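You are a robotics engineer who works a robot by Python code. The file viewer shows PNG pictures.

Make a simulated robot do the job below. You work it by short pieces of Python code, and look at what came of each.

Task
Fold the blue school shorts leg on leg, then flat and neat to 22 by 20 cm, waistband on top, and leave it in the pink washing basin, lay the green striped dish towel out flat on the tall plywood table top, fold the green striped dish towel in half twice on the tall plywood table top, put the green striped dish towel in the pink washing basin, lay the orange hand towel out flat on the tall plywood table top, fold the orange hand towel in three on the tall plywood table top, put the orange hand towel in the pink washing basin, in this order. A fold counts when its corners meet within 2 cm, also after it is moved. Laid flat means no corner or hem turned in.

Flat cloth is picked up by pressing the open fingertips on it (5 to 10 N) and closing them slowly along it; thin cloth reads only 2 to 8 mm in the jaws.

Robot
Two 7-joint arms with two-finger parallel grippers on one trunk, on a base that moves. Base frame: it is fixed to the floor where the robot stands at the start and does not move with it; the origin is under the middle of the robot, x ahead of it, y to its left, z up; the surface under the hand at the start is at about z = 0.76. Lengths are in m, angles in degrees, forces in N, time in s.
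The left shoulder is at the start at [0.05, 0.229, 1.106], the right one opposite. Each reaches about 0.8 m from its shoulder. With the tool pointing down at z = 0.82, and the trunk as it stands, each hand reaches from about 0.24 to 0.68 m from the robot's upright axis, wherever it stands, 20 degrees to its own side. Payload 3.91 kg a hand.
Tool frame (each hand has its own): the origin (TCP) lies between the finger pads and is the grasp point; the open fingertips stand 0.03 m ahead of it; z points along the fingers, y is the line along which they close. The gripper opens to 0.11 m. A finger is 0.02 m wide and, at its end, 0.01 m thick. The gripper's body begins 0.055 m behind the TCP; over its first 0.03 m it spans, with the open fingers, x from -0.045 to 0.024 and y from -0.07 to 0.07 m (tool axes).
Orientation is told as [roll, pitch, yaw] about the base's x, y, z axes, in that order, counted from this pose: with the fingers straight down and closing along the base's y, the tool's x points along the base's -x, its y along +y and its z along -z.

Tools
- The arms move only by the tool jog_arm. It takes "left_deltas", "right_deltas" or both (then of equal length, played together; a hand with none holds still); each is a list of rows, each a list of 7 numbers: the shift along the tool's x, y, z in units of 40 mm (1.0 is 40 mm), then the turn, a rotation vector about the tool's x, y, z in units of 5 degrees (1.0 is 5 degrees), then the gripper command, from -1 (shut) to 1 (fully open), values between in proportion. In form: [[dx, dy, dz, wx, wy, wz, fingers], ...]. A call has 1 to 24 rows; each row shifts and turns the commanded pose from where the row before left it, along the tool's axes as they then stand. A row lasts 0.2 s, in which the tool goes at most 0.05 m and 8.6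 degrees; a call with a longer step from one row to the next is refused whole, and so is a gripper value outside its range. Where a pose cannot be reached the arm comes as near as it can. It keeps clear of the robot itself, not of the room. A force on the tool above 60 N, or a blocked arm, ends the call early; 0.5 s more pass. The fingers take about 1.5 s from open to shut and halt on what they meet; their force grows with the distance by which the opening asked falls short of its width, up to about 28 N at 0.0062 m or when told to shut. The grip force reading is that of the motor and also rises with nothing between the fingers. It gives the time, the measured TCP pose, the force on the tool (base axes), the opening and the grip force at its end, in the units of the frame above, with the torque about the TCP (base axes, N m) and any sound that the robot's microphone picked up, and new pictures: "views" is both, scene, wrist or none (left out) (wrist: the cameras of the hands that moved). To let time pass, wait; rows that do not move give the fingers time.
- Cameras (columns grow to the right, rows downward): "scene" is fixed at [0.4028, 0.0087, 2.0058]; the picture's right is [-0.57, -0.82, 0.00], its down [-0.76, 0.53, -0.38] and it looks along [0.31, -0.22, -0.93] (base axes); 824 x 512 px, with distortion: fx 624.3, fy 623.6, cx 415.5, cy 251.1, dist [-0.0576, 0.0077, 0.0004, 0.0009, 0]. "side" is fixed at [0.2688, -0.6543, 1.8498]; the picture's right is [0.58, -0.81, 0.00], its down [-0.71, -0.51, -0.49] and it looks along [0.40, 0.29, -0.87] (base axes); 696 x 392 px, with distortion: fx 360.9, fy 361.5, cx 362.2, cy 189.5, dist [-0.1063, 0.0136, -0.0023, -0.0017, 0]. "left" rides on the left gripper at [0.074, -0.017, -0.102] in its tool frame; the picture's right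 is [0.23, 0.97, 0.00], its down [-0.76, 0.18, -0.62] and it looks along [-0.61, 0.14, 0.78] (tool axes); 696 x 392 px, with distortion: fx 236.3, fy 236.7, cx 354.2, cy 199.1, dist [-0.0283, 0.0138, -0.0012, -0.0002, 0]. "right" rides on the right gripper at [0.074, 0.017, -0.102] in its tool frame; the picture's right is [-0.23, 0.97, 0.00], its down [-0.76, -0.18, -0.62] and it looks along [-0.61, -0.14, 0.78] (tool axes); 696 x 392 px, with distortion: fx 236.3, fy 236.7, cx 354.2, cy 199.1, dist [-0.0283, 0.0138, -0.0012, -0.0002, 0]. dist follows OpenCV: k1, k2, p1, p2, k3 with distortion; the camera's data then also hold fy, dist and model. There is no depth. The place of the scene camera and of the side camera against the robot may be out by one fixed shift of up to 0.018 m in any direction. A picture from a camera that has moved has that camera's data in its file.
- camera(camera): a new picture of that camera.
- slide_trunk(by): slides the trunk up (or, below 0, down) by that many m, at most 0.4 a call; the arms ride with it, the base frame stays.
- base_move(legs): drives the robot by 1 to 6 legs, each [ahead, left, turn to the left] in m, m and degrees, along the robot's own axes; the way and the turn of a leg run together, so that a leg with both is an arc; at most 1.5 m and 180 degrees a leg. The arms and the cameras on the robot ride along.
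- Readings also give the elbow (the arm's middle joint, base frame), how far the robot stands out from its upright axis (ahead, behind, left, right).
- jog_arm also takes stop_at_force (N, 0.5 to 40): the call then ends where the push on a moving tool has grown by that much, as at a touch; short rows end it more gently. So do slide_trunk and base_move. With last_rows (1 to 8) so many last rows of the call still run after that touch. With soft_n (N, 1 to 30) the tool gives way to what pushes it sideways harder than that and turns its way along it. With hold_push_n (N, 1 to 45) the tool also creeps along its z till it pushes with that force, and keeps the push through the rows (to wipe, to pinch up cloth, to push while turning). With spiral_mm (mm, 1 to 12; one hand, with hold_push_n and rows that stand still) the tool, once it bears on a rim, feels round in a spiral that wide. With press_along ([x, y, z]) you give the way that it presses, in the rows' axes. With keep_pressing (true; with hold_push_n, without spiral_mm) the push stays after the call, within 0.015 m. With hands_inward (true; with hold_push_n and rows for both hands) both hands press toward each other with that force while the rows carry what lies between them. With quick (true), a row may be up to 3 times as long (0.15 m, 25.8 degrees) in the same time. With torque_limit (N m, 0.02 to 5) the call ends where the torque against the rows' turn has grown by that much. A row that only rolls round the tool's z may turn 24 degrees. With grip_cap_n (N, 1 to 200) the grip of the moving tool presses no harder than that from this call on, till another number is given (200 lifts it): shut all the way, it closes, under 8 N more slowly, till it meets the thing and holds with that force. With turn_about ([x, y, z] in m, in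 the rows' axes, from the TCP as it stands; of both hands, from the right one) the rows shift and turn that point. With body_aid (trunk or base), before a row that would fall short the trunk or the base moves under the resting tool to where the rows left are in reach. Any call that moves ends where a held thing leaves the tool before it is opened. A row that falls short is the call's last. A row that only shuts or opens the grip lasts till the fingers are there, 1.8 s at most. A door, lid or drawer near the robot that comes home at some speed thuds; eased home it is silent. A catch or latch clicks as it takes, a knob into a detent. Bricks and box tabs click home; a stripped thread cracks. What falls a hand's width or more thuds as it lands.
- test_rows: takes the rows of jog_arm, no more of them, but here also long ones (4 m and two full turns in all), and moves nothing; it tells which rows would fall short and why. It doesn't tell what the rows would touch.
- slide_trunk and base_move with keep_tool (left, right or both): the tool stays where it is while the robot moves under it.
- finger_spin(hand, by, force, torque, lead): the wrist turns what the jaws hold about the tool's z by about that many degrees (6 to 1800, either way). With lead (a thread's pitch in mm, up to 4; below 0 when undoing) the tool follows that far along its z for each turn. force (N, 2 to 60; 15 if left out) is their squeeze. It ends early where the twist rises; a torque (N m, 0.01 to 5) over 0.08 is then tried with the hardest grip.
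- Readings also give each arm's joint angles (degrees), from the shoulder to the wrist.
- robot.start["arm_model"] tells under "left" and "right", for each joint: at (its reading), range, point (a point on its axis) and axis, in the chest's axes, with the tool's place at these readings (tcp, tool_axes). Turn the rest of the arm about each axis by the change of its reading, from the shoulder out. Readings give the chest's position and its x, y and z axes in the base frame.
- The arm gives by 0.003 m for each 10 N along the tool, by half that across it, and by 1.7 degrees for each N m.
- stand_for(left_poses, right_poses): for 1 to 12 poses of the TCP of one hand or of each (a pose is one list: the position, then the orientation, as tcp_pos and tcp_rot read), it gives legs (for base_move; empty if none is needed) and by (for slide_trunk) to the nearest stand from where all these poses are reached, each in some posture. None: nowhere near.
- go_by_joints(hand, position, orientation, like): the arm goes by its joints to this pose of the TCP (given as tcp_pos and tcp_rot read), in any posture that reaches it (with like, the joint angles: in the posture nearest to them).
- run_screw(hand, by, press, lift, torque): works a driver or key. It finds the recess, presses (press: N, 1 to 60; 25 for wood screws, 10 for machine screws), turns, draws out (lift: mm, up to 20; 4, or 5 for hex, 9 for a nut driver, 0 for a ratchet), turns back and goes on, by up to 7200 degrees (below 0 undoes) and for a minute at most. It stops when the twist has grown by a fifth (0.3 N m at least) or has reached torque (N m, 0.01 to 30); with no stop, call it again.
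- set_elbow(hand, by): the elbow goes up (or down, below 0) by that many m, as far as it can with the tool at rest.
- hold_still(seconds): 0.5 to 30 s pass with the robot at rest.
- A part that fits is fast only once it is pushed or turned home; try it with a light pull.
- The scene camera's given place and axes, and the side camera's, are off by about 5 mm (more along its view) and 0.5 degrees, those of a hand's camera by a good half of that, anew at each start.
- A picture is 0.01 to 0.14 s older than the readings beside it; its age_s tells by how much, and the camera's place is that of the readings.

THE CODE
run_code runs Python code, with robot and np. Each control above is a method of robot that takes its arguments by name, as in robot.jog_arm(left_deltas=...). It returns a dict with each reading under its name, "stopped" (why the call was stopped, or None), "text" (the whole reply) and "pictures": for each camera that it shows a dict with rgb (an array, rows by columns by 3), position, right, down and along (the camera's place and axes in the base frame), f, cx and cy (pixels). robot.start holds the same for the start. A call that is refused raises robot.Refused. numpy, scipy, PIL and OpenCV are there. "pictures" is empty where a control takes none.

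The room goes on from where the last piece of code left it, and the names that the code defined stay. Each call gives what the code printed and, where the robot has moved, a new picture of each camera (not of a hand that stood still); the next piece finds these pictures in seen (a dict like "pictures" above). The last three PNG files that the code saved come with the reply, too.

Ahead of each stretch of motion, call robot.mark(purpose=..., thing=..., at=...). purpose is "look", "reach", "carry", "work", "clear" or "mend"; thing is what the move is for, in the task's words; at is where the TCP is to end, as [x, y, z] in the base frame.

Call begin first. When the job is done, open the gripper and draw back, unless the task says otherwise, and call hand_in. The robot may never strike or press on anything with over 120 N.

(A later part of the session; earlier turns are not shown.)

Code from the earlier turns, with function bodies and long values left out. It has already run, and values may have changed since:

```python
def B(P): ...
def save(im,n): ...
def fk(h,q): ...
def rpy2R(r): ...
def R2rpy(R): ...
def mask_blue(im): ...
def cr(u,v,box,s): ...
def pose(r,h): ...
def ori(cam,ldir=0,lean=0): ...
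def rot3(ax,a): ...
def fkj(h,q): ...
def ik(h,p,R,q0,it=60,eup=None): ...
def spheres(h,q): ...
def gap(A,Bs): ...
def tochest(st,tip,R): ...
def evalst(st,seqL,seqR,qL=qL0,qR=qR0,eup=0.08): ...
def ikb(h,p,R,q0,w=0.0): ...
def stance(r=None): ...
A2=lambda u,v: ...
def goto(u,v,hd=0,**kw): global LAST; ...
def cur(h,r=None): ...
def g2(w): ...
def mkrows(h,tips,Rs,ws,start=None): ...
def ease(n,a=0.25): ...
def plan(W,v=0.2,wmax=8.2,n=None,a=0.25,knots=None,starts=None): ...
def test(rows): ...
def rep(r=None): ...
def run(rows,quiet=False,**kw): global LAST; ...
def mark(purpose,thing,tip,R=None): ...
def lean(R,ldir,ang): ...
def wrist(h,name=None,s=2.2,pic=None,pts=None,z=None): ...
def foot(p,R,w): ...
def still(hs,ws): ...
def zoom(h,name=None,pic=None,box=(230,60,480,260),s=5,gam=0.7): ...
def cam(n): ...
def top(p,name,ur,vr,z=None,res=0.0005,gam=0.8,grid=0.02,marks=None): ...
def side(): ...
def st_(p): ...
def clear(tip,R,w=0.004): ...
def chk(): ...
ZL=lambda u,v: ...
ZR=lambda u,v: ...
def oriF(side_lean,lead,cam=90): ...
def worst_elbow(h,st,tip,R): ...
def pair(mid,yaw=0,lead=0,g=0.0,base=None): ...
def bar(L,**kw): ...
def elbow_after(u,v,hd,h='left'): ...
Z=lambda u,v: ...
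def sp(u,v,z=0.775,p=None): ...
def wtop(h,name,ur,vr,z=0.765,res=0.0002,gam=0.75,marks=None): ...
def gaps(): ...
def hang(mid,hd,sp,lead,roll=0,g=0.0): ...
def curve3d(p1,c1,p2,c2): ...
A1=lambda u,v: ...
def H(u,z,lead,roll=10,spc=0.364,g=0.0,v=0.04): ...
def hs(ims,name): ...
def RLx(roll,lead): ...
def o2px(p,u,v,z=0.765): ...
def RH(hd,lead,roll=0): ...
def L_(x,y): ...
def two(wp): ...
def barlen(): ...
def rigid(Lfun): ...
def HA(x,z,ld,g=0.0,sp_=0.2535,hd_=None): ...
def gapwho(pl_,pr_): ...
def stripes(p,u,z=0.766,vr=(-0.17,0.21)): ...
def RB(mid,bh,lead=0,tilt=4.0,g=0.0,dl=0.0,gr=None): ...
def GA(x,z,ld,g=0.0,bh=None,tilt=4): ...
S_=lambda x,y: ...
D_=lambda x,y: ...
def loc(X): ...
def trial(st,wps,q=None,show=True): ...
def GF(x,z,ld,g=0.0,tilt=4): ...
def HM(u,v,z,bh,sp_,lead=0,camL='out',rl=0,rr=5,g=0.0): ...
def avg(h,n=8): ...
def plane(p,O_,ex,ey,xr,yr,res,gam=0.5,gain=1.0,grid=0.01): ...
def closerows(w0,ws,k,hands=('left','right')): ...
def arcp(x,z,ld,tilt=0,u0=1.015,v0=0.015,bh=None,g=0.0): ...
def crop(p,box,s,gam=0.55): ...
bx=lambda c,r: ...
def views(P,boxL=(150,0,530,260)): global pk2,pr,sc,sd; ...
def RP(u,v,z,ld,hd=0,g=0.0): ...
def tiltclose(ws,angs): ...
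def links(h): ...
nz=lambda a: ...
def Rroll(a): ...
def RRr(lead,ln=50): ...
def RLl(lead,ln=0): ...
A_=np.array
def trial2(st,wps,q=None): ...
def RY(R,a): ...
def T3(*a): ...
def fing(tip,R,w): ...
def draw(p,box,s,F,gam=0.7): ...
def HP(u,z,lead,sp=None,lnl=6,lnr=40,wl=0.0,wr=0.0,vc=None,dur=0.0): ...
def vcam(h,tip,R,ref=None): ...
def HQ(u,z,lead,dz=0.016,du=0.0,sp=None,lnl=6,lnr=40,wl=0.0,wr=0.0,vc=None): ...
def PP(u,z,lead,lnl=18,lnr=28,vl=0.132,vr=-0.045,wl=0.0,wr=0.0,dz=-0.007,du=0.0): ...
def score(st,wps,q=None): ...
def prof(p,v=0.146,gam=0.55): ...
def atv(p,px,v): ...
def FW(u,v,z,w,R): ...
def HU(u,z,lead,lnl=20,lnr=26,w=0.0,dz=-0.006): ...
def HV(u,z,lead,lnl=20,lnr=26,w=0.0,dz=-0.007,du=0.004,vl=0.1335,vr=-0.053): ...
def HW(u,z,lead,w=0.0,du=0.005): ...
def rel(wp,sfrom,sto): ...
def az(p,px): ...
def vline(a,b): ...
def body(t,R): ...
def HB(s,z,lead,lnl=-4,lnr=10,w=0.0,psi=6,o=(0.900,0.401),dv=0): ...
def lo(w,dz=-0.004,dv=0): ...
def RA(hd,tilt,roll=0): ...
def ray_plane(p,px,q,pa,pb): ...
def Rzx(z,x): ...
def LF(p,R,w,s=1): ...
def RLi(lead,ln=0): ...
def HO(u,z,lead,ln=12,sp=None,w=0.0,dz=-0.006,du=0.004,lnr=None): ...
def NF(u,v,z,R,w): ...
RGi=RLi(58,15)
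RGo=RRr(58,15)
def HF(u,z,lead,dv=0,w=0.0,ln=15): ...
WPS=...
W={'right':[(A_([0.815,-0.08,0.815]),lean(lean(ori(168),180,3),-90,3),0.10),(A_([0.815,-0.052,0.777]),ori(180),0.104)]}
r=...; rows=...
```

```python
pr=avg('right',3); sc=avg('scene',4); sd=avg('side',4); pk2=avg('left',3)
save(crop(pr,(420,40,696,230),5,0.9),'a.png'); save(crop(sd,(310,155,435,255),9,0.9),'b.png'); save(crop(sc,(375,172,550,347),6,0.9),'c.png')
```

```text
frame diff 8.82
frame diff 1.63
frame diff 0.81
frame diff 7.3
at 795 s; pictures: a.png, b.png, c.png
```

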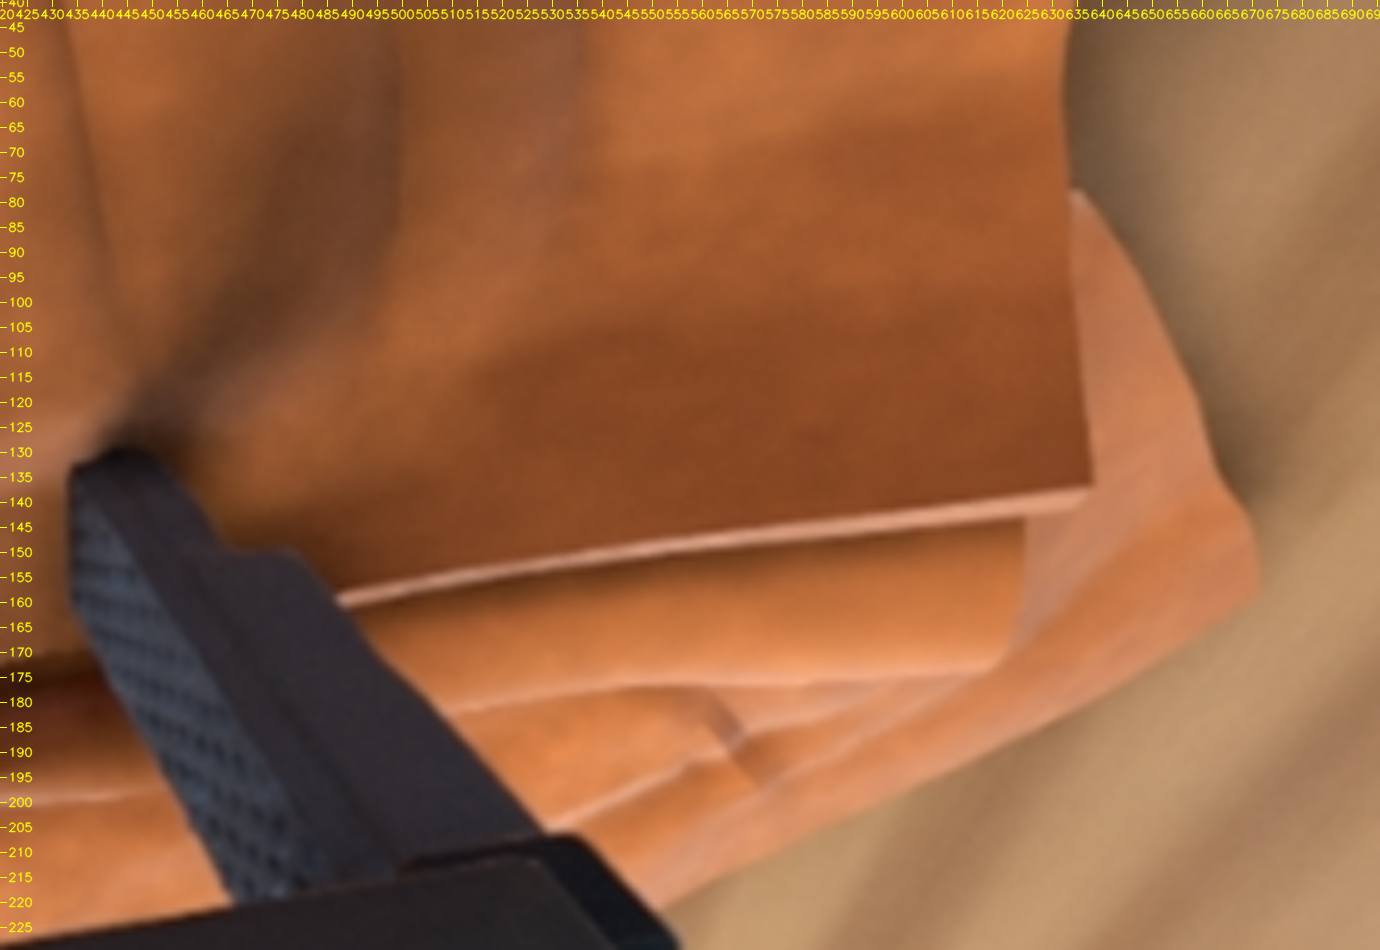

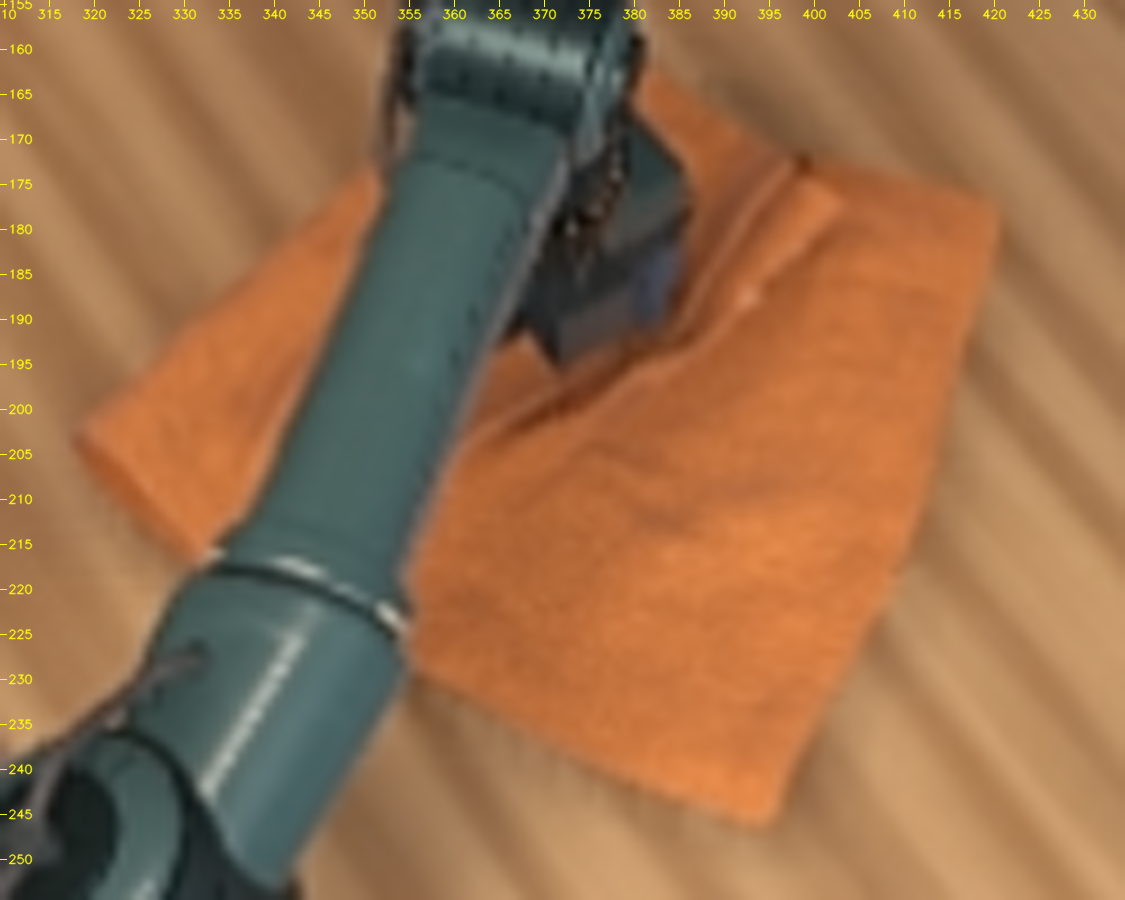

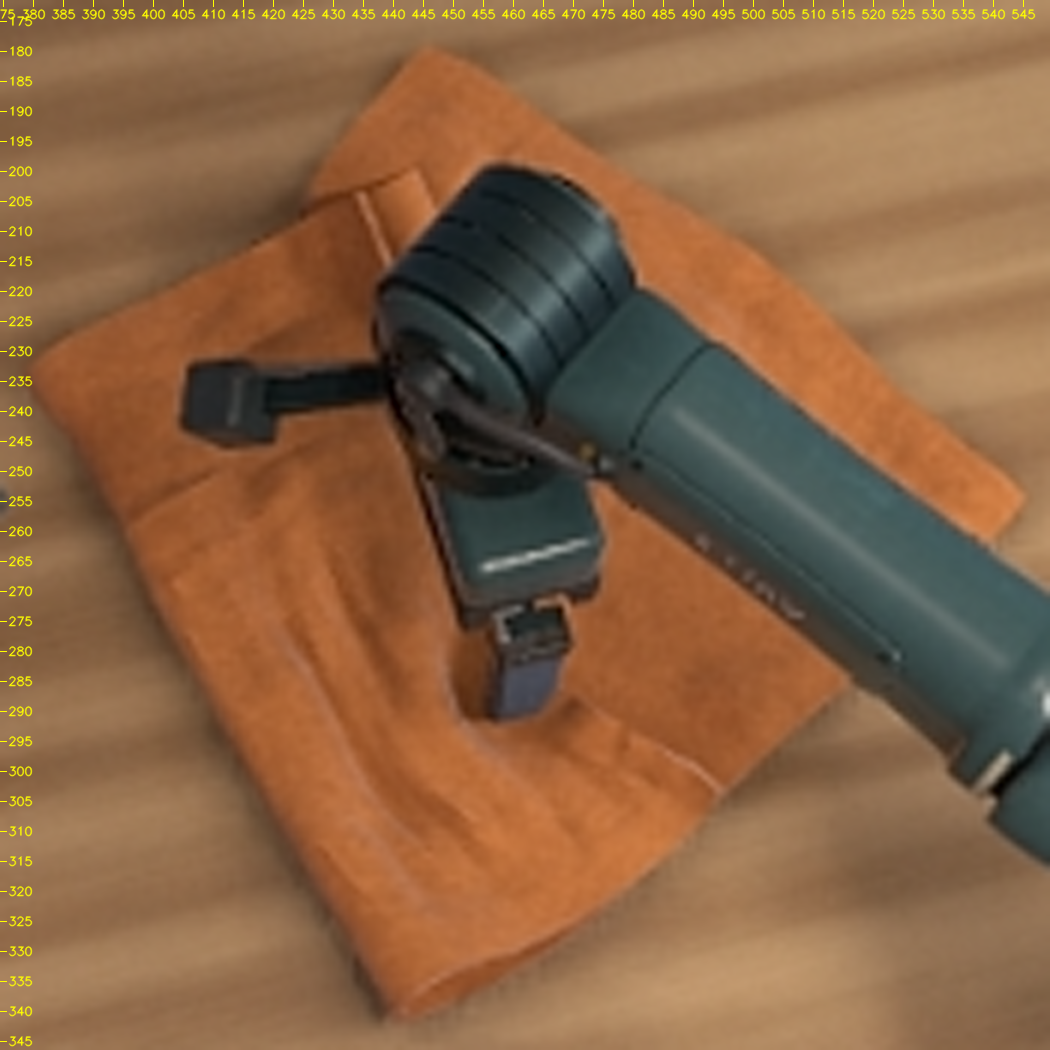

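```python
t,R=cur('right')
N=12; s=ease(N,0.3); tips=[A_([0.815-0.022*x,-0.052+0.028*x,t[2]]) for x in s]; Rs=[ori(90+38*x) for x in s]
rows={'right':mkrows('right',A_(tips),A_(Rs),[0.104]*len(s))}; r=robot.test_rows(right_deltas=rows['right']); print(r['text'])
if 'every row' in r['text']:
    mark('mend','orange hand towel',tips[-1],Rs[-1]); run(rows,hold_push_n=6,keep_pressing=True)
    top(avg('scene',3),'a.png',(0.58,1.05),(-0.30,0.18),res=0.0005); save(crop(avg('side',3),(310,145,435,255),8,0.9),'b.png')
```

```text
every row is in reach
left tip [0.7906 0.1603 0.9005] z [ 0.29 -0.31 -0.9 ] x [-0.09 -0.95  0.3 ] w 0.0609 gf 0.0 F [-0.7  1.1 -0.5] q [117, 42, -92, 74, -69, 86, -58] elb [0.49 0.37 0.99]
right tip [ 0.7942 -0.0246  0.7627] z [ 0.  0. -1.] x [-0.61  0.8  -0.  ] w 0.103 gf 0.1 F [ 0.9 -0.7  6.8] q [106, -9, -106, 35, -66, 93, -85] elb [ 0.56 -0.21  0.96]
stance [ 0.2167 -0.0513  0.1386  0.8797] t 797.8 stopped None
["right joints allow a turn about the tool's z of: [260.0, -80.0]", 'stops so far: 1']
frame diff 1.62
frame diff 0.81
at 798 s; pictures: scene, right, side, a.png, b.png
```

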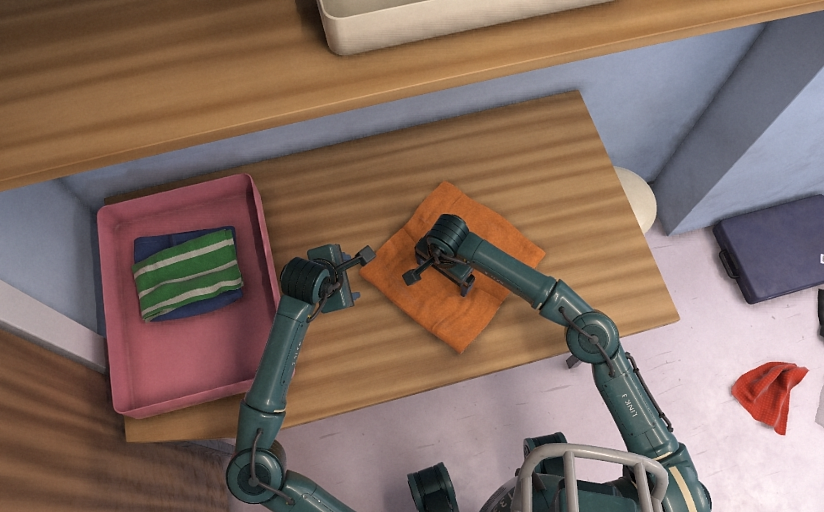

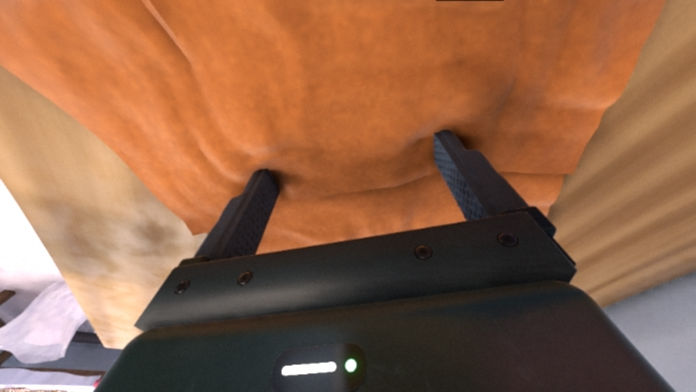

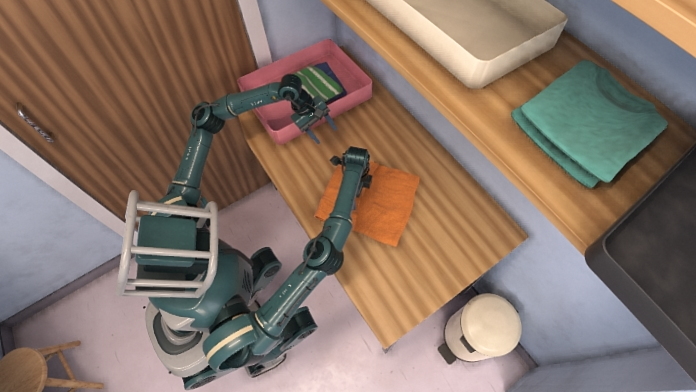

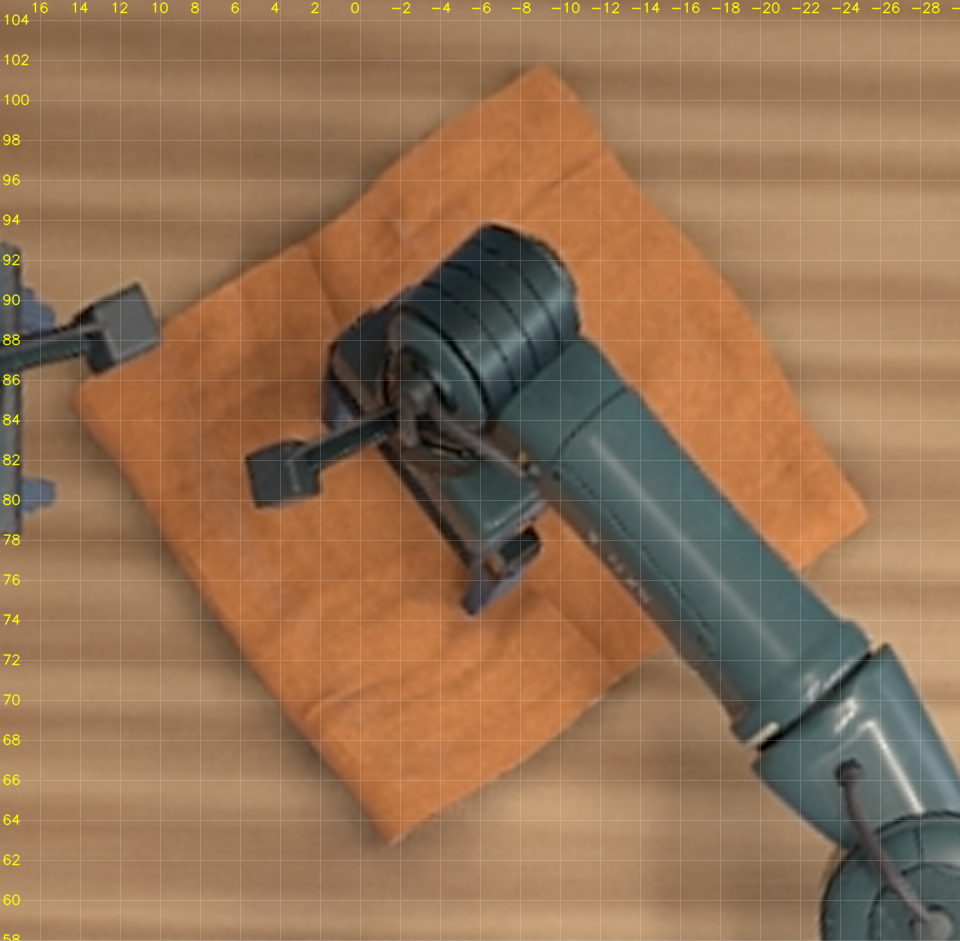

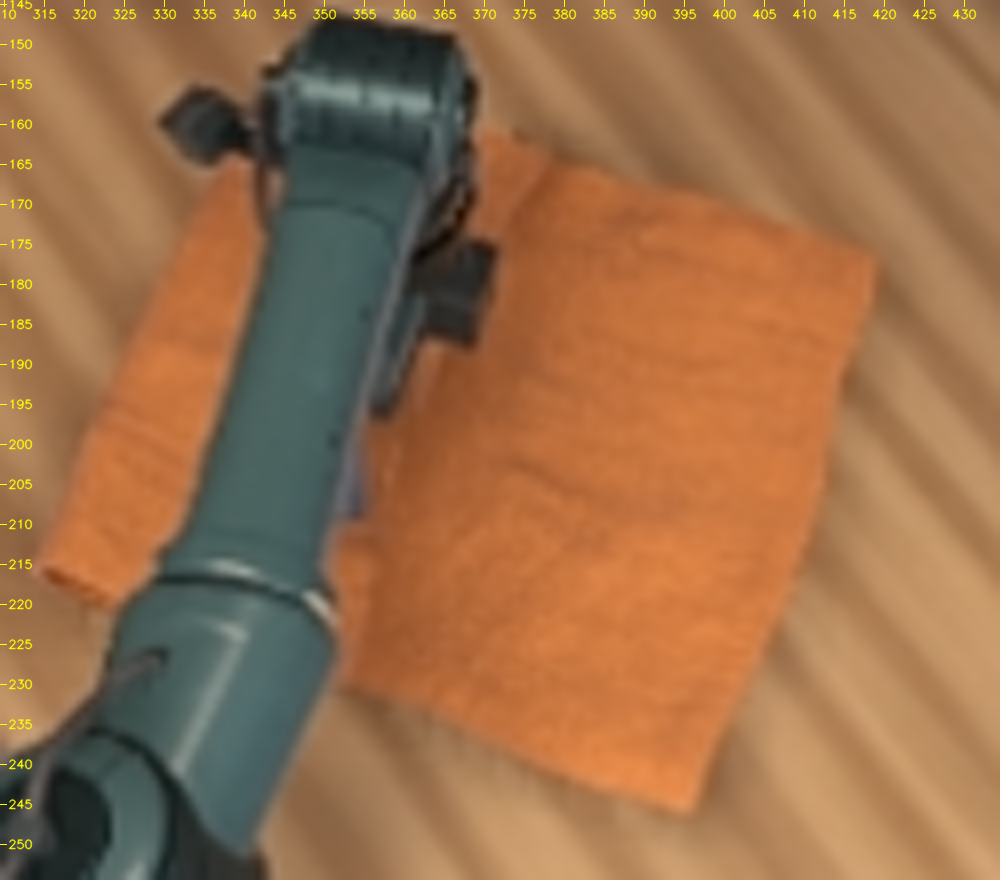

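```python
def SPN(c,hd,zl,zr,a=0.085,b=0.095,ln=13,w=0.104):
    d=A_([np.cos(np.radians(hd)),np.sin(np.radians(hd)),0]); c=A_([c[0],c[1],0])
    return (c-d*a+[-0.003,0,zl],lean(ori(hd),hd+180,ln),w),(c+d*b+[0,0,zr],lean(ori(hd+180),hd,ln),w)
C0=(0.818,-0.054); st=stance()[0]
wps=[SPN(C0,-55,0.775,0.763),SPN((0.795,-0.056),-95,0.775,0.763),SPN((0.768,-0.058),-135,0.775,0.763),SPN((0.738,-0.06),-180,0.775,0.763),SPN((0.70,-0.06),-180,0.775,0.763)]
trial2(st,wps); trial2([0.28,-0.05,0,0.93],wps)
```

```text
[ 0.82 -0.06  0.77] err 0.0 0.028 [ 111   23 -102   78  -70   78   -2] [ 100   -6 -107    8  -58   97 -110] gap 0.028 [array([0.54, 0.28, 0.98]), array([ 0.57, -0.23,  0.93])]
[ 0.79 -0.06  0.77] err 0.0 0.0 [104  17 -96  56 -67  89 -56] [ 114   22 -114   67  -54   77  -47] gap 0.035 [array([0.56, 0.25, 0.95]), array([ 0.54, -0.38,  0.99])]
[ 0.76 -0.06  0.77] err 0.007 0.0 [ 101  -10  -95    8  -70  104 -115] [ 131   25 -125   99  -58   59   13] gap 0.029 [array([0.56, 0.11, 0.94]), array([ 0.49, -0.39,  1.06])]
[ 0.73 -0.06  0.77] err 0.035 0.0 [ 101  -18  -88    8  -82  105 -153] [ 145    3 -132  104  -48   52   69] gap -0.003 [array([0.55, 0.07, 0.93]), array([ 0.46, -0.28,  1.13])]
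[ 0.69 -0.06  0.77] err 0.009 0.0 [ 101  -19  -89    8  -80  110 -152] [ 149    4 -130  112  -47   49   74] gap 0.014 [array([0.55, 0.06, 0.94]), array([ 0.44, -0.28,  1.14])]
[ 0.82 -0.06  0.77] err 0.0 0.0 [ 109   30 -104   98  -77   71   11] [ 100   10 -104   43  -61   90  -94] gap 0.037 [array([0.59, 0.32, 1.01]), array([ 0.64, -0.31,  0.98])]
[ 0.79 -0.06  0.77] err 0.0 0.0 [102  28 -97  82 -71  80 -43] [ 110   32 -110   89  -65   70  -34] gap 0.035 [array([0.61, 0.31, 0.99]), array([ 0.59, -0.43,  1.02])]
[ 0.76 -0.06  0.77] err 0.0 0.0 [ 99  14 -94  58 -69  92 -90] [ 120   33 -116  116  -77   62   32] gap 0.033 [array([0.63, 0.23, 0.97]), array([ 0.57, -0.43,  1.06])]
[ 0.73 -0.06  0.77] err 0.0 0.0 [  98   -6  -95   36  -72  103 -137] [ 129   12 -116  119  -75   61   97] gap 0.032 [array([0.63, 0.12, 0.97]), array([ 0.57, -0.33,  1.12])]
[ 0.69 -0.06  0.77] err 0.0 0.0 [  99    2  -94   55  -70  100 -126] [ 132   11 -114  125  -75   60  104] gap 0.032 [array([0.64, 0.17, 0.98]), array([ 0.57, -0.32,  1.13])]
at 798 s; pictures: none, as the robot has not moved
```

```python
t,R=cur('right'); mark('reach','orange hand towel',wps[0][1][0],wps[0][1][1])
run(plan({'right':[(t+[0,-0.002,0.015],R,0.104),(t+[0.0,-0.06,0.04],lean(ori(126),-55,8),0.104)]},v=0.12),quiet=True)
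goto(0.292,-0.055,0)
w1=SPN(C0,-55,0.815,0.795,a=0.10); w2=SPN(C0,-55,0.783,0.770)
rows=plan(two([w1,w2]),v=0.14,a=0.3); gaps(); links('left'); r=test(rows)
if 'every row' in r['text']:
    run(rows,quiet=True); run(plan(two([SPN(C0,-55,0.770,0.757)]),v=0.03,a=0),stop_at_force=3)
    top(avg('scene',2),'a.png',(0.58,1.05),(-0.30,0.18),res=0.0006)
```

```text
base [ 0.075 -0.004] -0.1 -> [ 0.2925 -0.0554  0.0354  0.8796] None
gap min 0.037 ik err 0.0 end q [ 116.   31. -102.   98.  -70.   76.   10.] [ 105.   11. -102.   45.  -60.   95.  -90.]
left links to basin 0.112 table 0.155 shelf 0.210 vmax 0.37
11 rows: every row is in reach
left tip [0.7665 0.0156 0.7731] z [ 0.13 -0.19 -0.97] x [ 0.56 -0.8   0.22] w 0.104 gf 0.0 F [-0.5  0.7  1.5] q [114, 32, -102, 99, -72, 76, 10] elb [0.59 0.32 0.99]
right tip [ 0.8725 -0.1313  0.7615] z [-0.13  0.18 -0.97] x [-0.56  0.8   0.23] w 0.1034 gf 0.1 F [0.3 0.6 0.6] q [104, 11, -101, 46, -61, 94, -90] elb [ 0.64 -0.32  0.95]
stance [ 0.2927 -0.0555  0.0354  0.8796] t 805.3 stopped stopped in row 3 (right hand): the force on the tool changed by as much as was asked; the commanded pose now lies on the row's line, as far along as the tool got
["left joints allow a turn about the tool's z of: [180.0, -190.0]", "right joints allow a turn about the tool's z of: [270.0, -80.0]", 'stops so far: 1', "stopped in row 3 (right hand): the force on the tool changed by as much as was asked; the commanded pose now lies on the row's line, as far along as the tool got"]
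frame diff 1.62
at 805 s; pictures: scene, right, left, side, a.png
```

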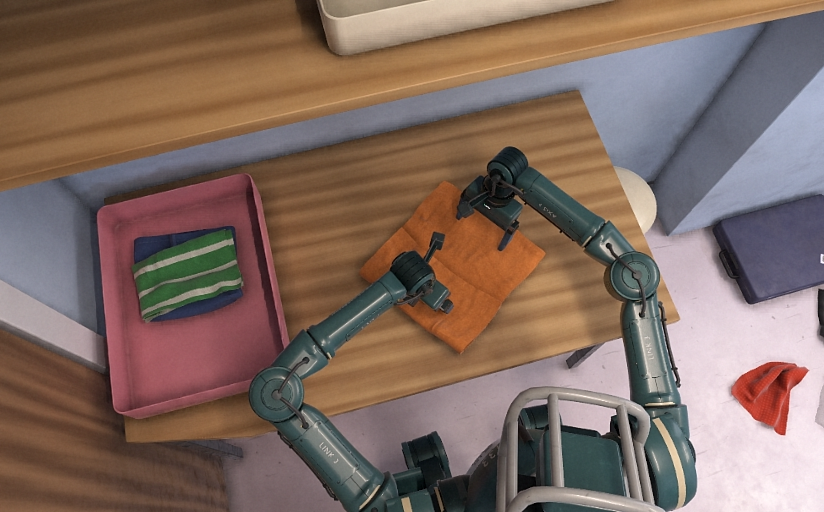

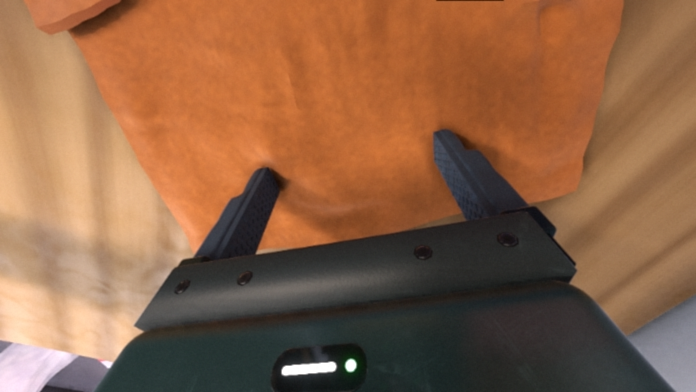

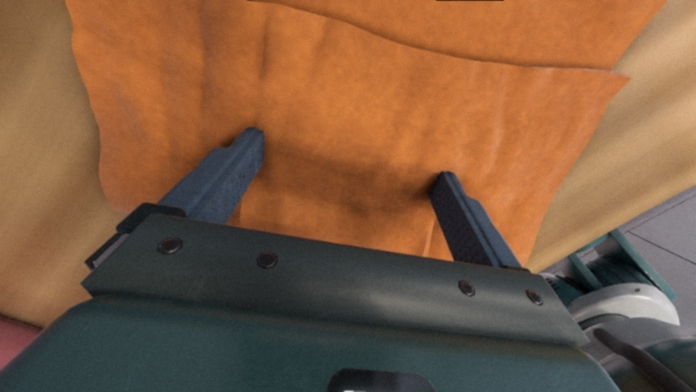

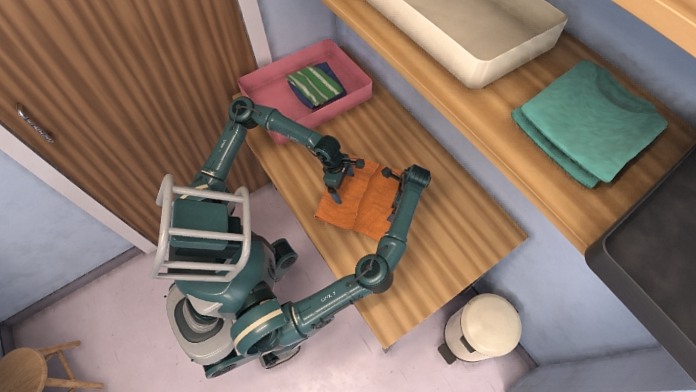

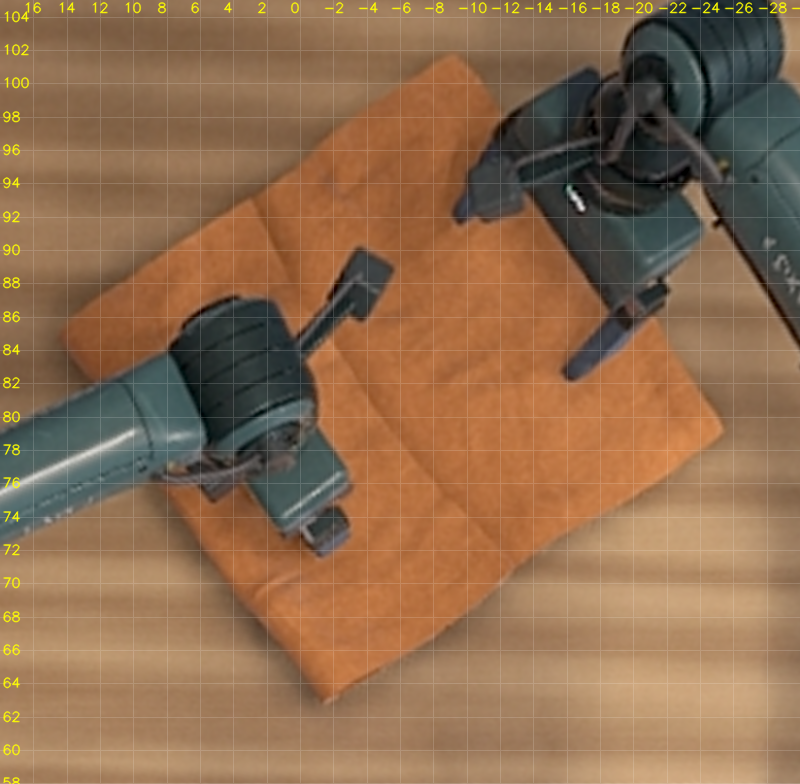

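```python
ZL,ZR=cur('left')[0][2],cur('right')[0][2]
def spinrows(L):
    return {h:mkrows(h,A_([w[i][0] for w in L]),A_([w[i][1] for w in L]),[w[i][2] for w in L]) for i,h in enumerate(('left','right'))}
L=[SPN(C0,-55,ZL,ZR)]*3+[SPN(C0,-55,ZL,ZR,a=0.085+0.004*x,b=0.095+0.004*x) for x in(0.3,0.7,1)]
L+=[SPN((0.818-0.025*x,-0.054-0.002*x),-55-45*x,ZL,ZR,a=0.089,b=0.099) for x in ease(12,0.3)]
rows=spinrows(L); r=robot.test_rows(left_deltas=rows['left'],right_deltas=rows['right']); print(r['text'])
if 'every row' in r['text']:
    mark('work','orange hand towel',wps[-1][1][0],wps[-1][1][1]); run(rows,hold_push_n=5.5,keep_pressing=True)
    top(avg('scene',2),'a.png',(0.55,1.02),(-0.30,0.18),res=0.0006)
```

```text
every row is in reach
left tip [0.8044 0.0307 0.7715] z [-0.03 -0.22 -0.98] x [-0.16 -0.96  0.22] w 0.104 gf 0.0 F [-2.3  1.2  5.4] q [106, 28, -95, 81, -67, 86, -47] elb [0.61 0.3  0.96]
right tip [ 0.7756 -0.1534  0.7617] z [ 0.04  0.22 -0.97] x [0.17 0.96 0.22] w 0.103 gf 0.1 F [ 1.9 -0.7  6.1] q [114, 34, -106, 94, -65, 75, -24] elb [ 0.59 -0.44  0.98]
stance [ 0.2922 -0.0554  0.0407  0.8796] t 809.4 stopped None
["left joints allow a turn about the tool's z of: [120.0, -240.0]", "right joints allow a turn about the tool's z of: [220.0, -150.0]", 'stops so far: 1']
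frame diff 1.63
at 809 s; pictures: scene, right, left, side, a.png
```

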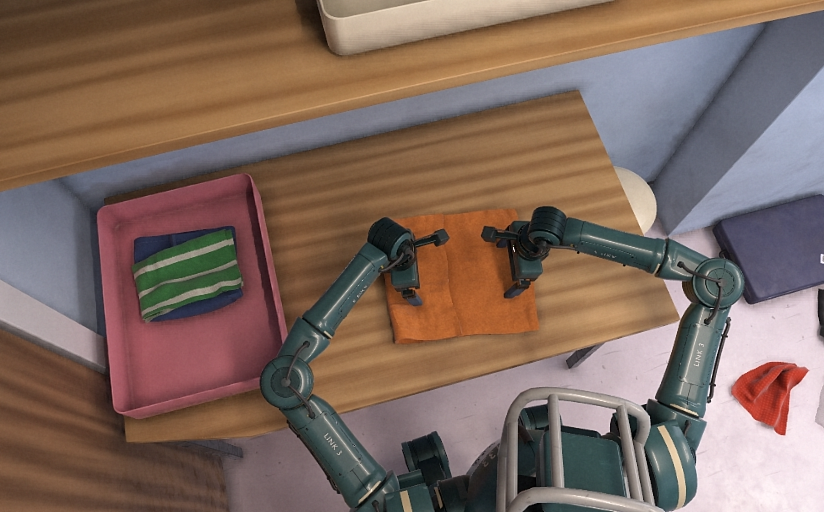

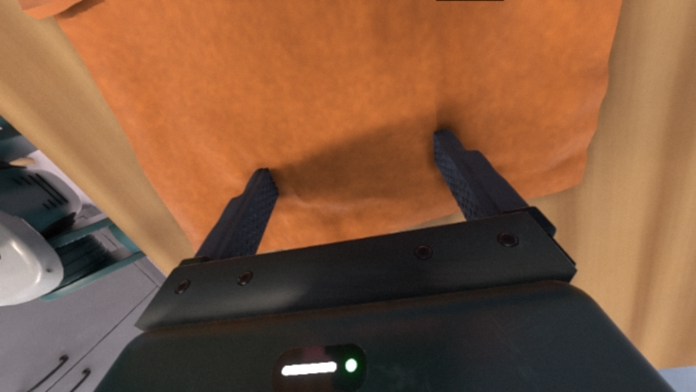

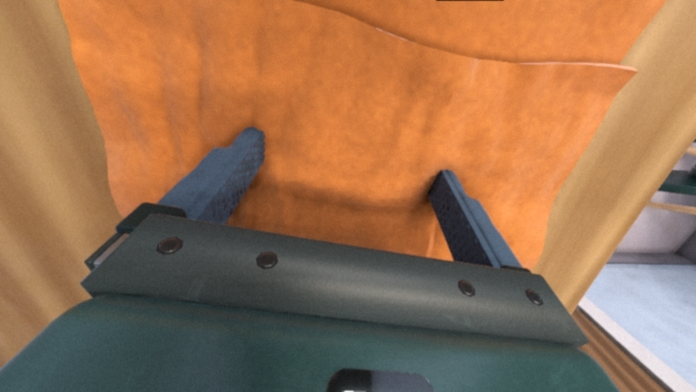

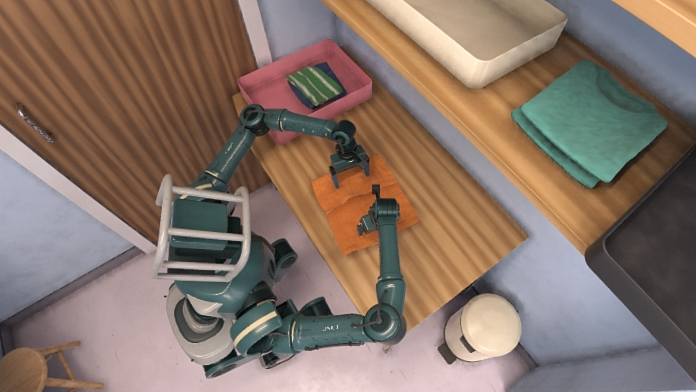

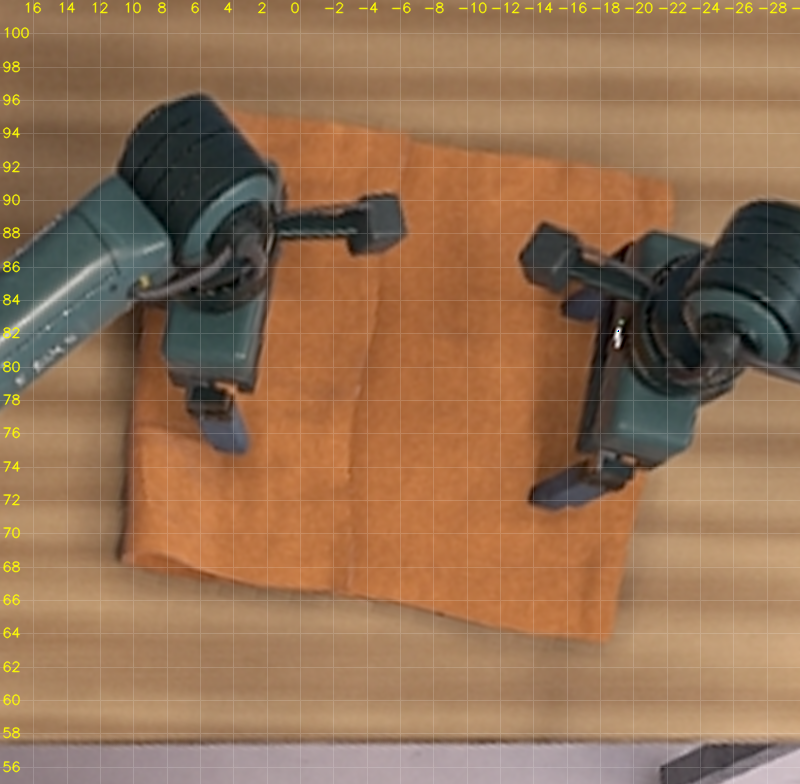

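```python
ZL,ZR=cur('left')[0][2],cur('right')[0][2]
N=24; s=ease(N,0.2); sr=np.r_[ease(18,0.25),np.ones(N-18)]
L=[SPN((0.793-0.095*x**1.8,-0.056-0.004*x),-100-82*y,ZL,ZR,a=0.089,b=0.099) for x,y in zip(s,sr)]
rows=spinrows(L); r=robot.test_rows(left_deltas=rows['left'],right_deltas=rows['right']); print(r['text'], np.abs(A_(rows['left'])[:,3:6]).max()*5)
if 'every row' in r['text']:
    run(rows,hold_push_n=5.5,keep_pressing=True)
    top(avg('scene',2),'a.png',(0.52,0.92),(-0.28,0.16),res=0.0005)
```

```text
every row is in reach 5.414797498580626
left tip [ 0.7851 -0.0626  0.772 ] z [-0.23  0.01 -0.97] x [-0.97  0.03  0.23] w 0.104 gf 0.0 F [1.3 0.  2.1] q [102, 2, -90, 56, -70, 105, -126] elb [0.65 0.17 0.94]
right tip [ 0.6007 -0.0563  0.7638] z [ 0.23 -0.   -0.97] x [ 0.97 -0.03  0.23] w 0.103 gf 0.0 F [ 2.4 -0.1  9.9] q [135, 13, -106, 124, -67, 67, 104] elb [ 0.56 -0.33  1.09]
stance [ 0.2925 -0.0554  0.0354  0.8796] t 814.5 stopped None
["left joints allow a turn about the tool's z of: [40.0, -320.0]", "right joints allow a turn about the tool's z of: [90.0, -280.0]", 'stops so far: 1']
frame diff 1.63
at 815 s; pictures: scene, right, left, side, a.png
```

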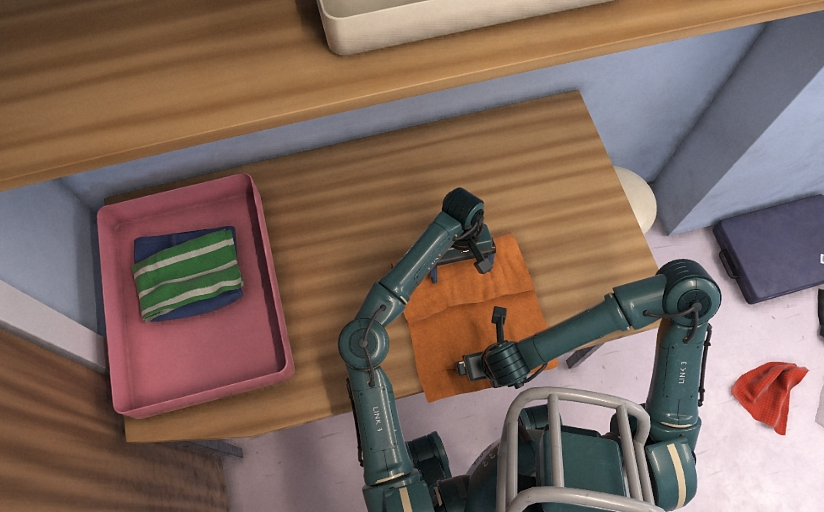

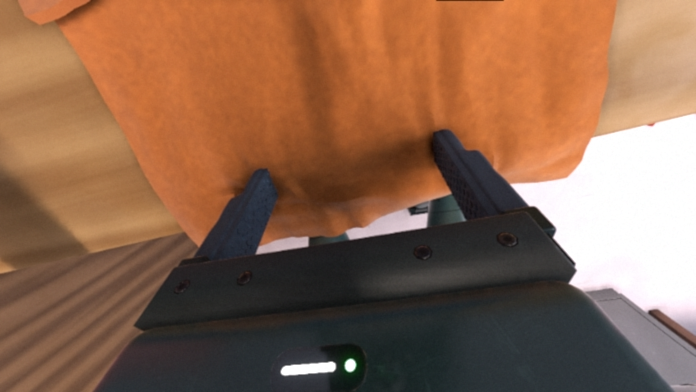

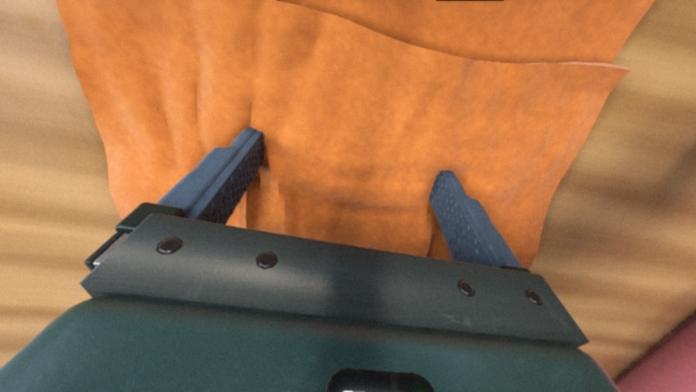

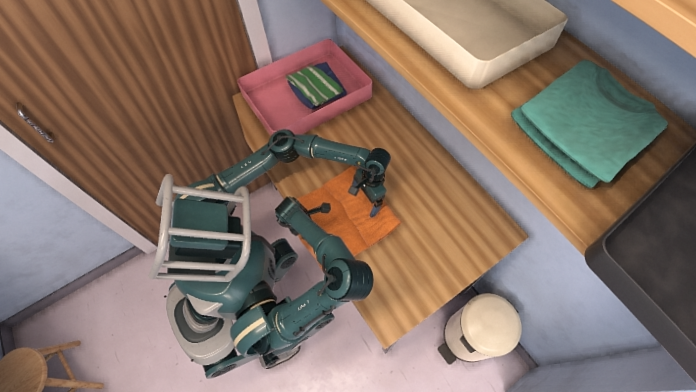

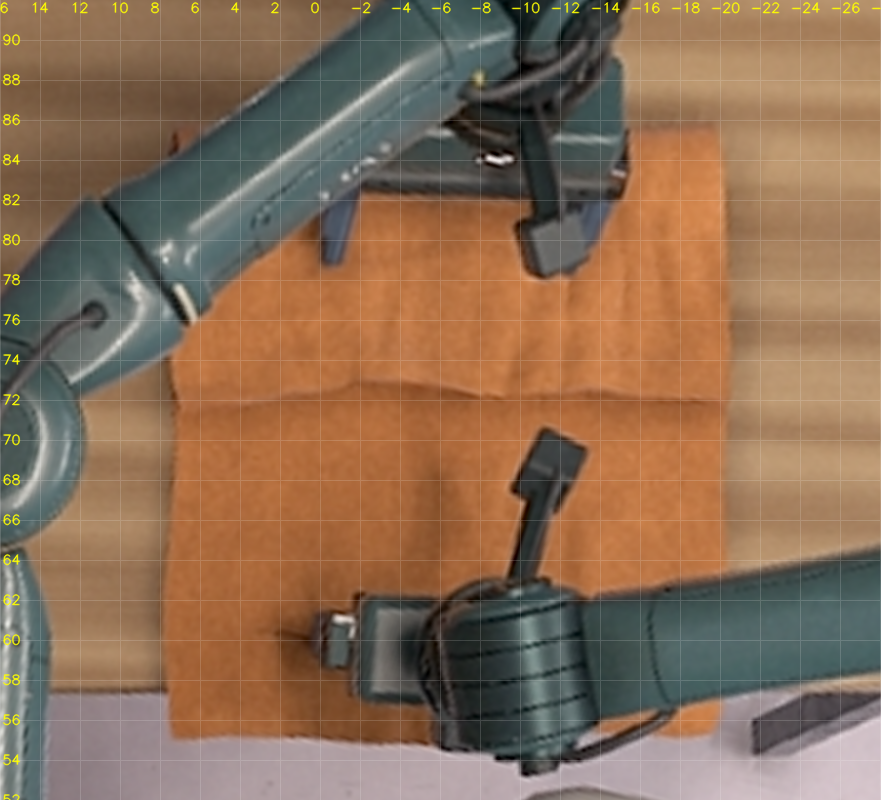

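```python
W=two([SPN((0.698,-0.06),-182,0.797,0.787,a=0.091,b=0.10),SPN((0.73,-0.06),-140,0.835,0.826,a=0.11,b=0.11,w=0.09)])
W['left'].append((A_([0.772,0.06,0.845]),RLi(30,14),0.07)); W['right'].append((A_([0.775,-0.186,0.838]),RRr(30,14),0.07))
rows=plan(W,v=0.16,a=0.2); gaps(); links('left'); r=test(rows)
if 'every row' in r['text']:
    mark('reach','orange hand towel',[0.574,-0.186,0.763],RGo); run(rows,quiet=True); PL_A=avg('left',3); PR_A=avg('right',2)
    goto(0.068,-0.06,0)
    rows=plan({'left':[(A_([0.541,0.060,0.805]),RLi(48,14),0.07),(A_([0.543,0.060,0.762]),RGi,0.07)],'right':[(A_([0.544,-0.185,0.798]),RRr(48,14),0.07),(A_([0.546,-0.185,0.755]),RGo,0.07)]},v=0.12); r=test(rows)
    if 'every row' in r['text']:
        run(rows); PL_B=pk2=avg('left',3); PR_B=pr=avg('right',2); SC_B=sc=avg('scene',5); top(sc,'c.png',(0.53,0.89),(-0.24,0.12),res=0.00035)
        save(crop(avg('side',4),(275,160,410,280),8,0.9),'b.png')
```

```text
gap min 0.041 ik err 0.0 end q [114.  47. -89. 115. -90.  76. -22.] [ 122.   49. -100.  116.  -87.   69.  -25.]
left links to basin 0.086 table 0.118 shelf 0.255 vmax 0.39
15 rows: every row is in reach
frame diff 10.9
frame diff 8.61
base [-0.225 -0.004] -0.0 -> [ 0.0632 -0.0592 -0.2021  0.8798] None
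5 rows: every row is in reach
left tip [0.5432 0.0604 0.7621] z [ 0.82 -0.26 -0.51] x [-0.22 -0.97  0.14] w 0.07 gf 0.1 F [-1.3  2.4  0.5] q [100, 55, -103, 138, -148, 66, 3] elb [0.31 0.41 0.91]
right tip [ 0.5465 -0.185   0.7555] z [ 0.82  0.26 -0.52] x [-0.22  0.97  0.14] w 0.0697 gf 0.1 F [-1.  -1.6  4.7] q [106, 54, -109, 137, -149, 62, 6] elb [ 0.3  -0.53  0.93]
stance [ 0.0628 -0.0592 -0.2021  0.8807] t 822.1 stopped None
["left joints allow a turn about the tool's z of: [210.0, -230.0]", "right joints allow a turn about the tool's z of: [230.0, -210.0]", 'stops so far: 1']
frame diff 16.12
frame diff 12.11
frame diff 1.62
frame diff 0.81
at 822 s; pictures: scene, right, left, side, c.png, b.png
```

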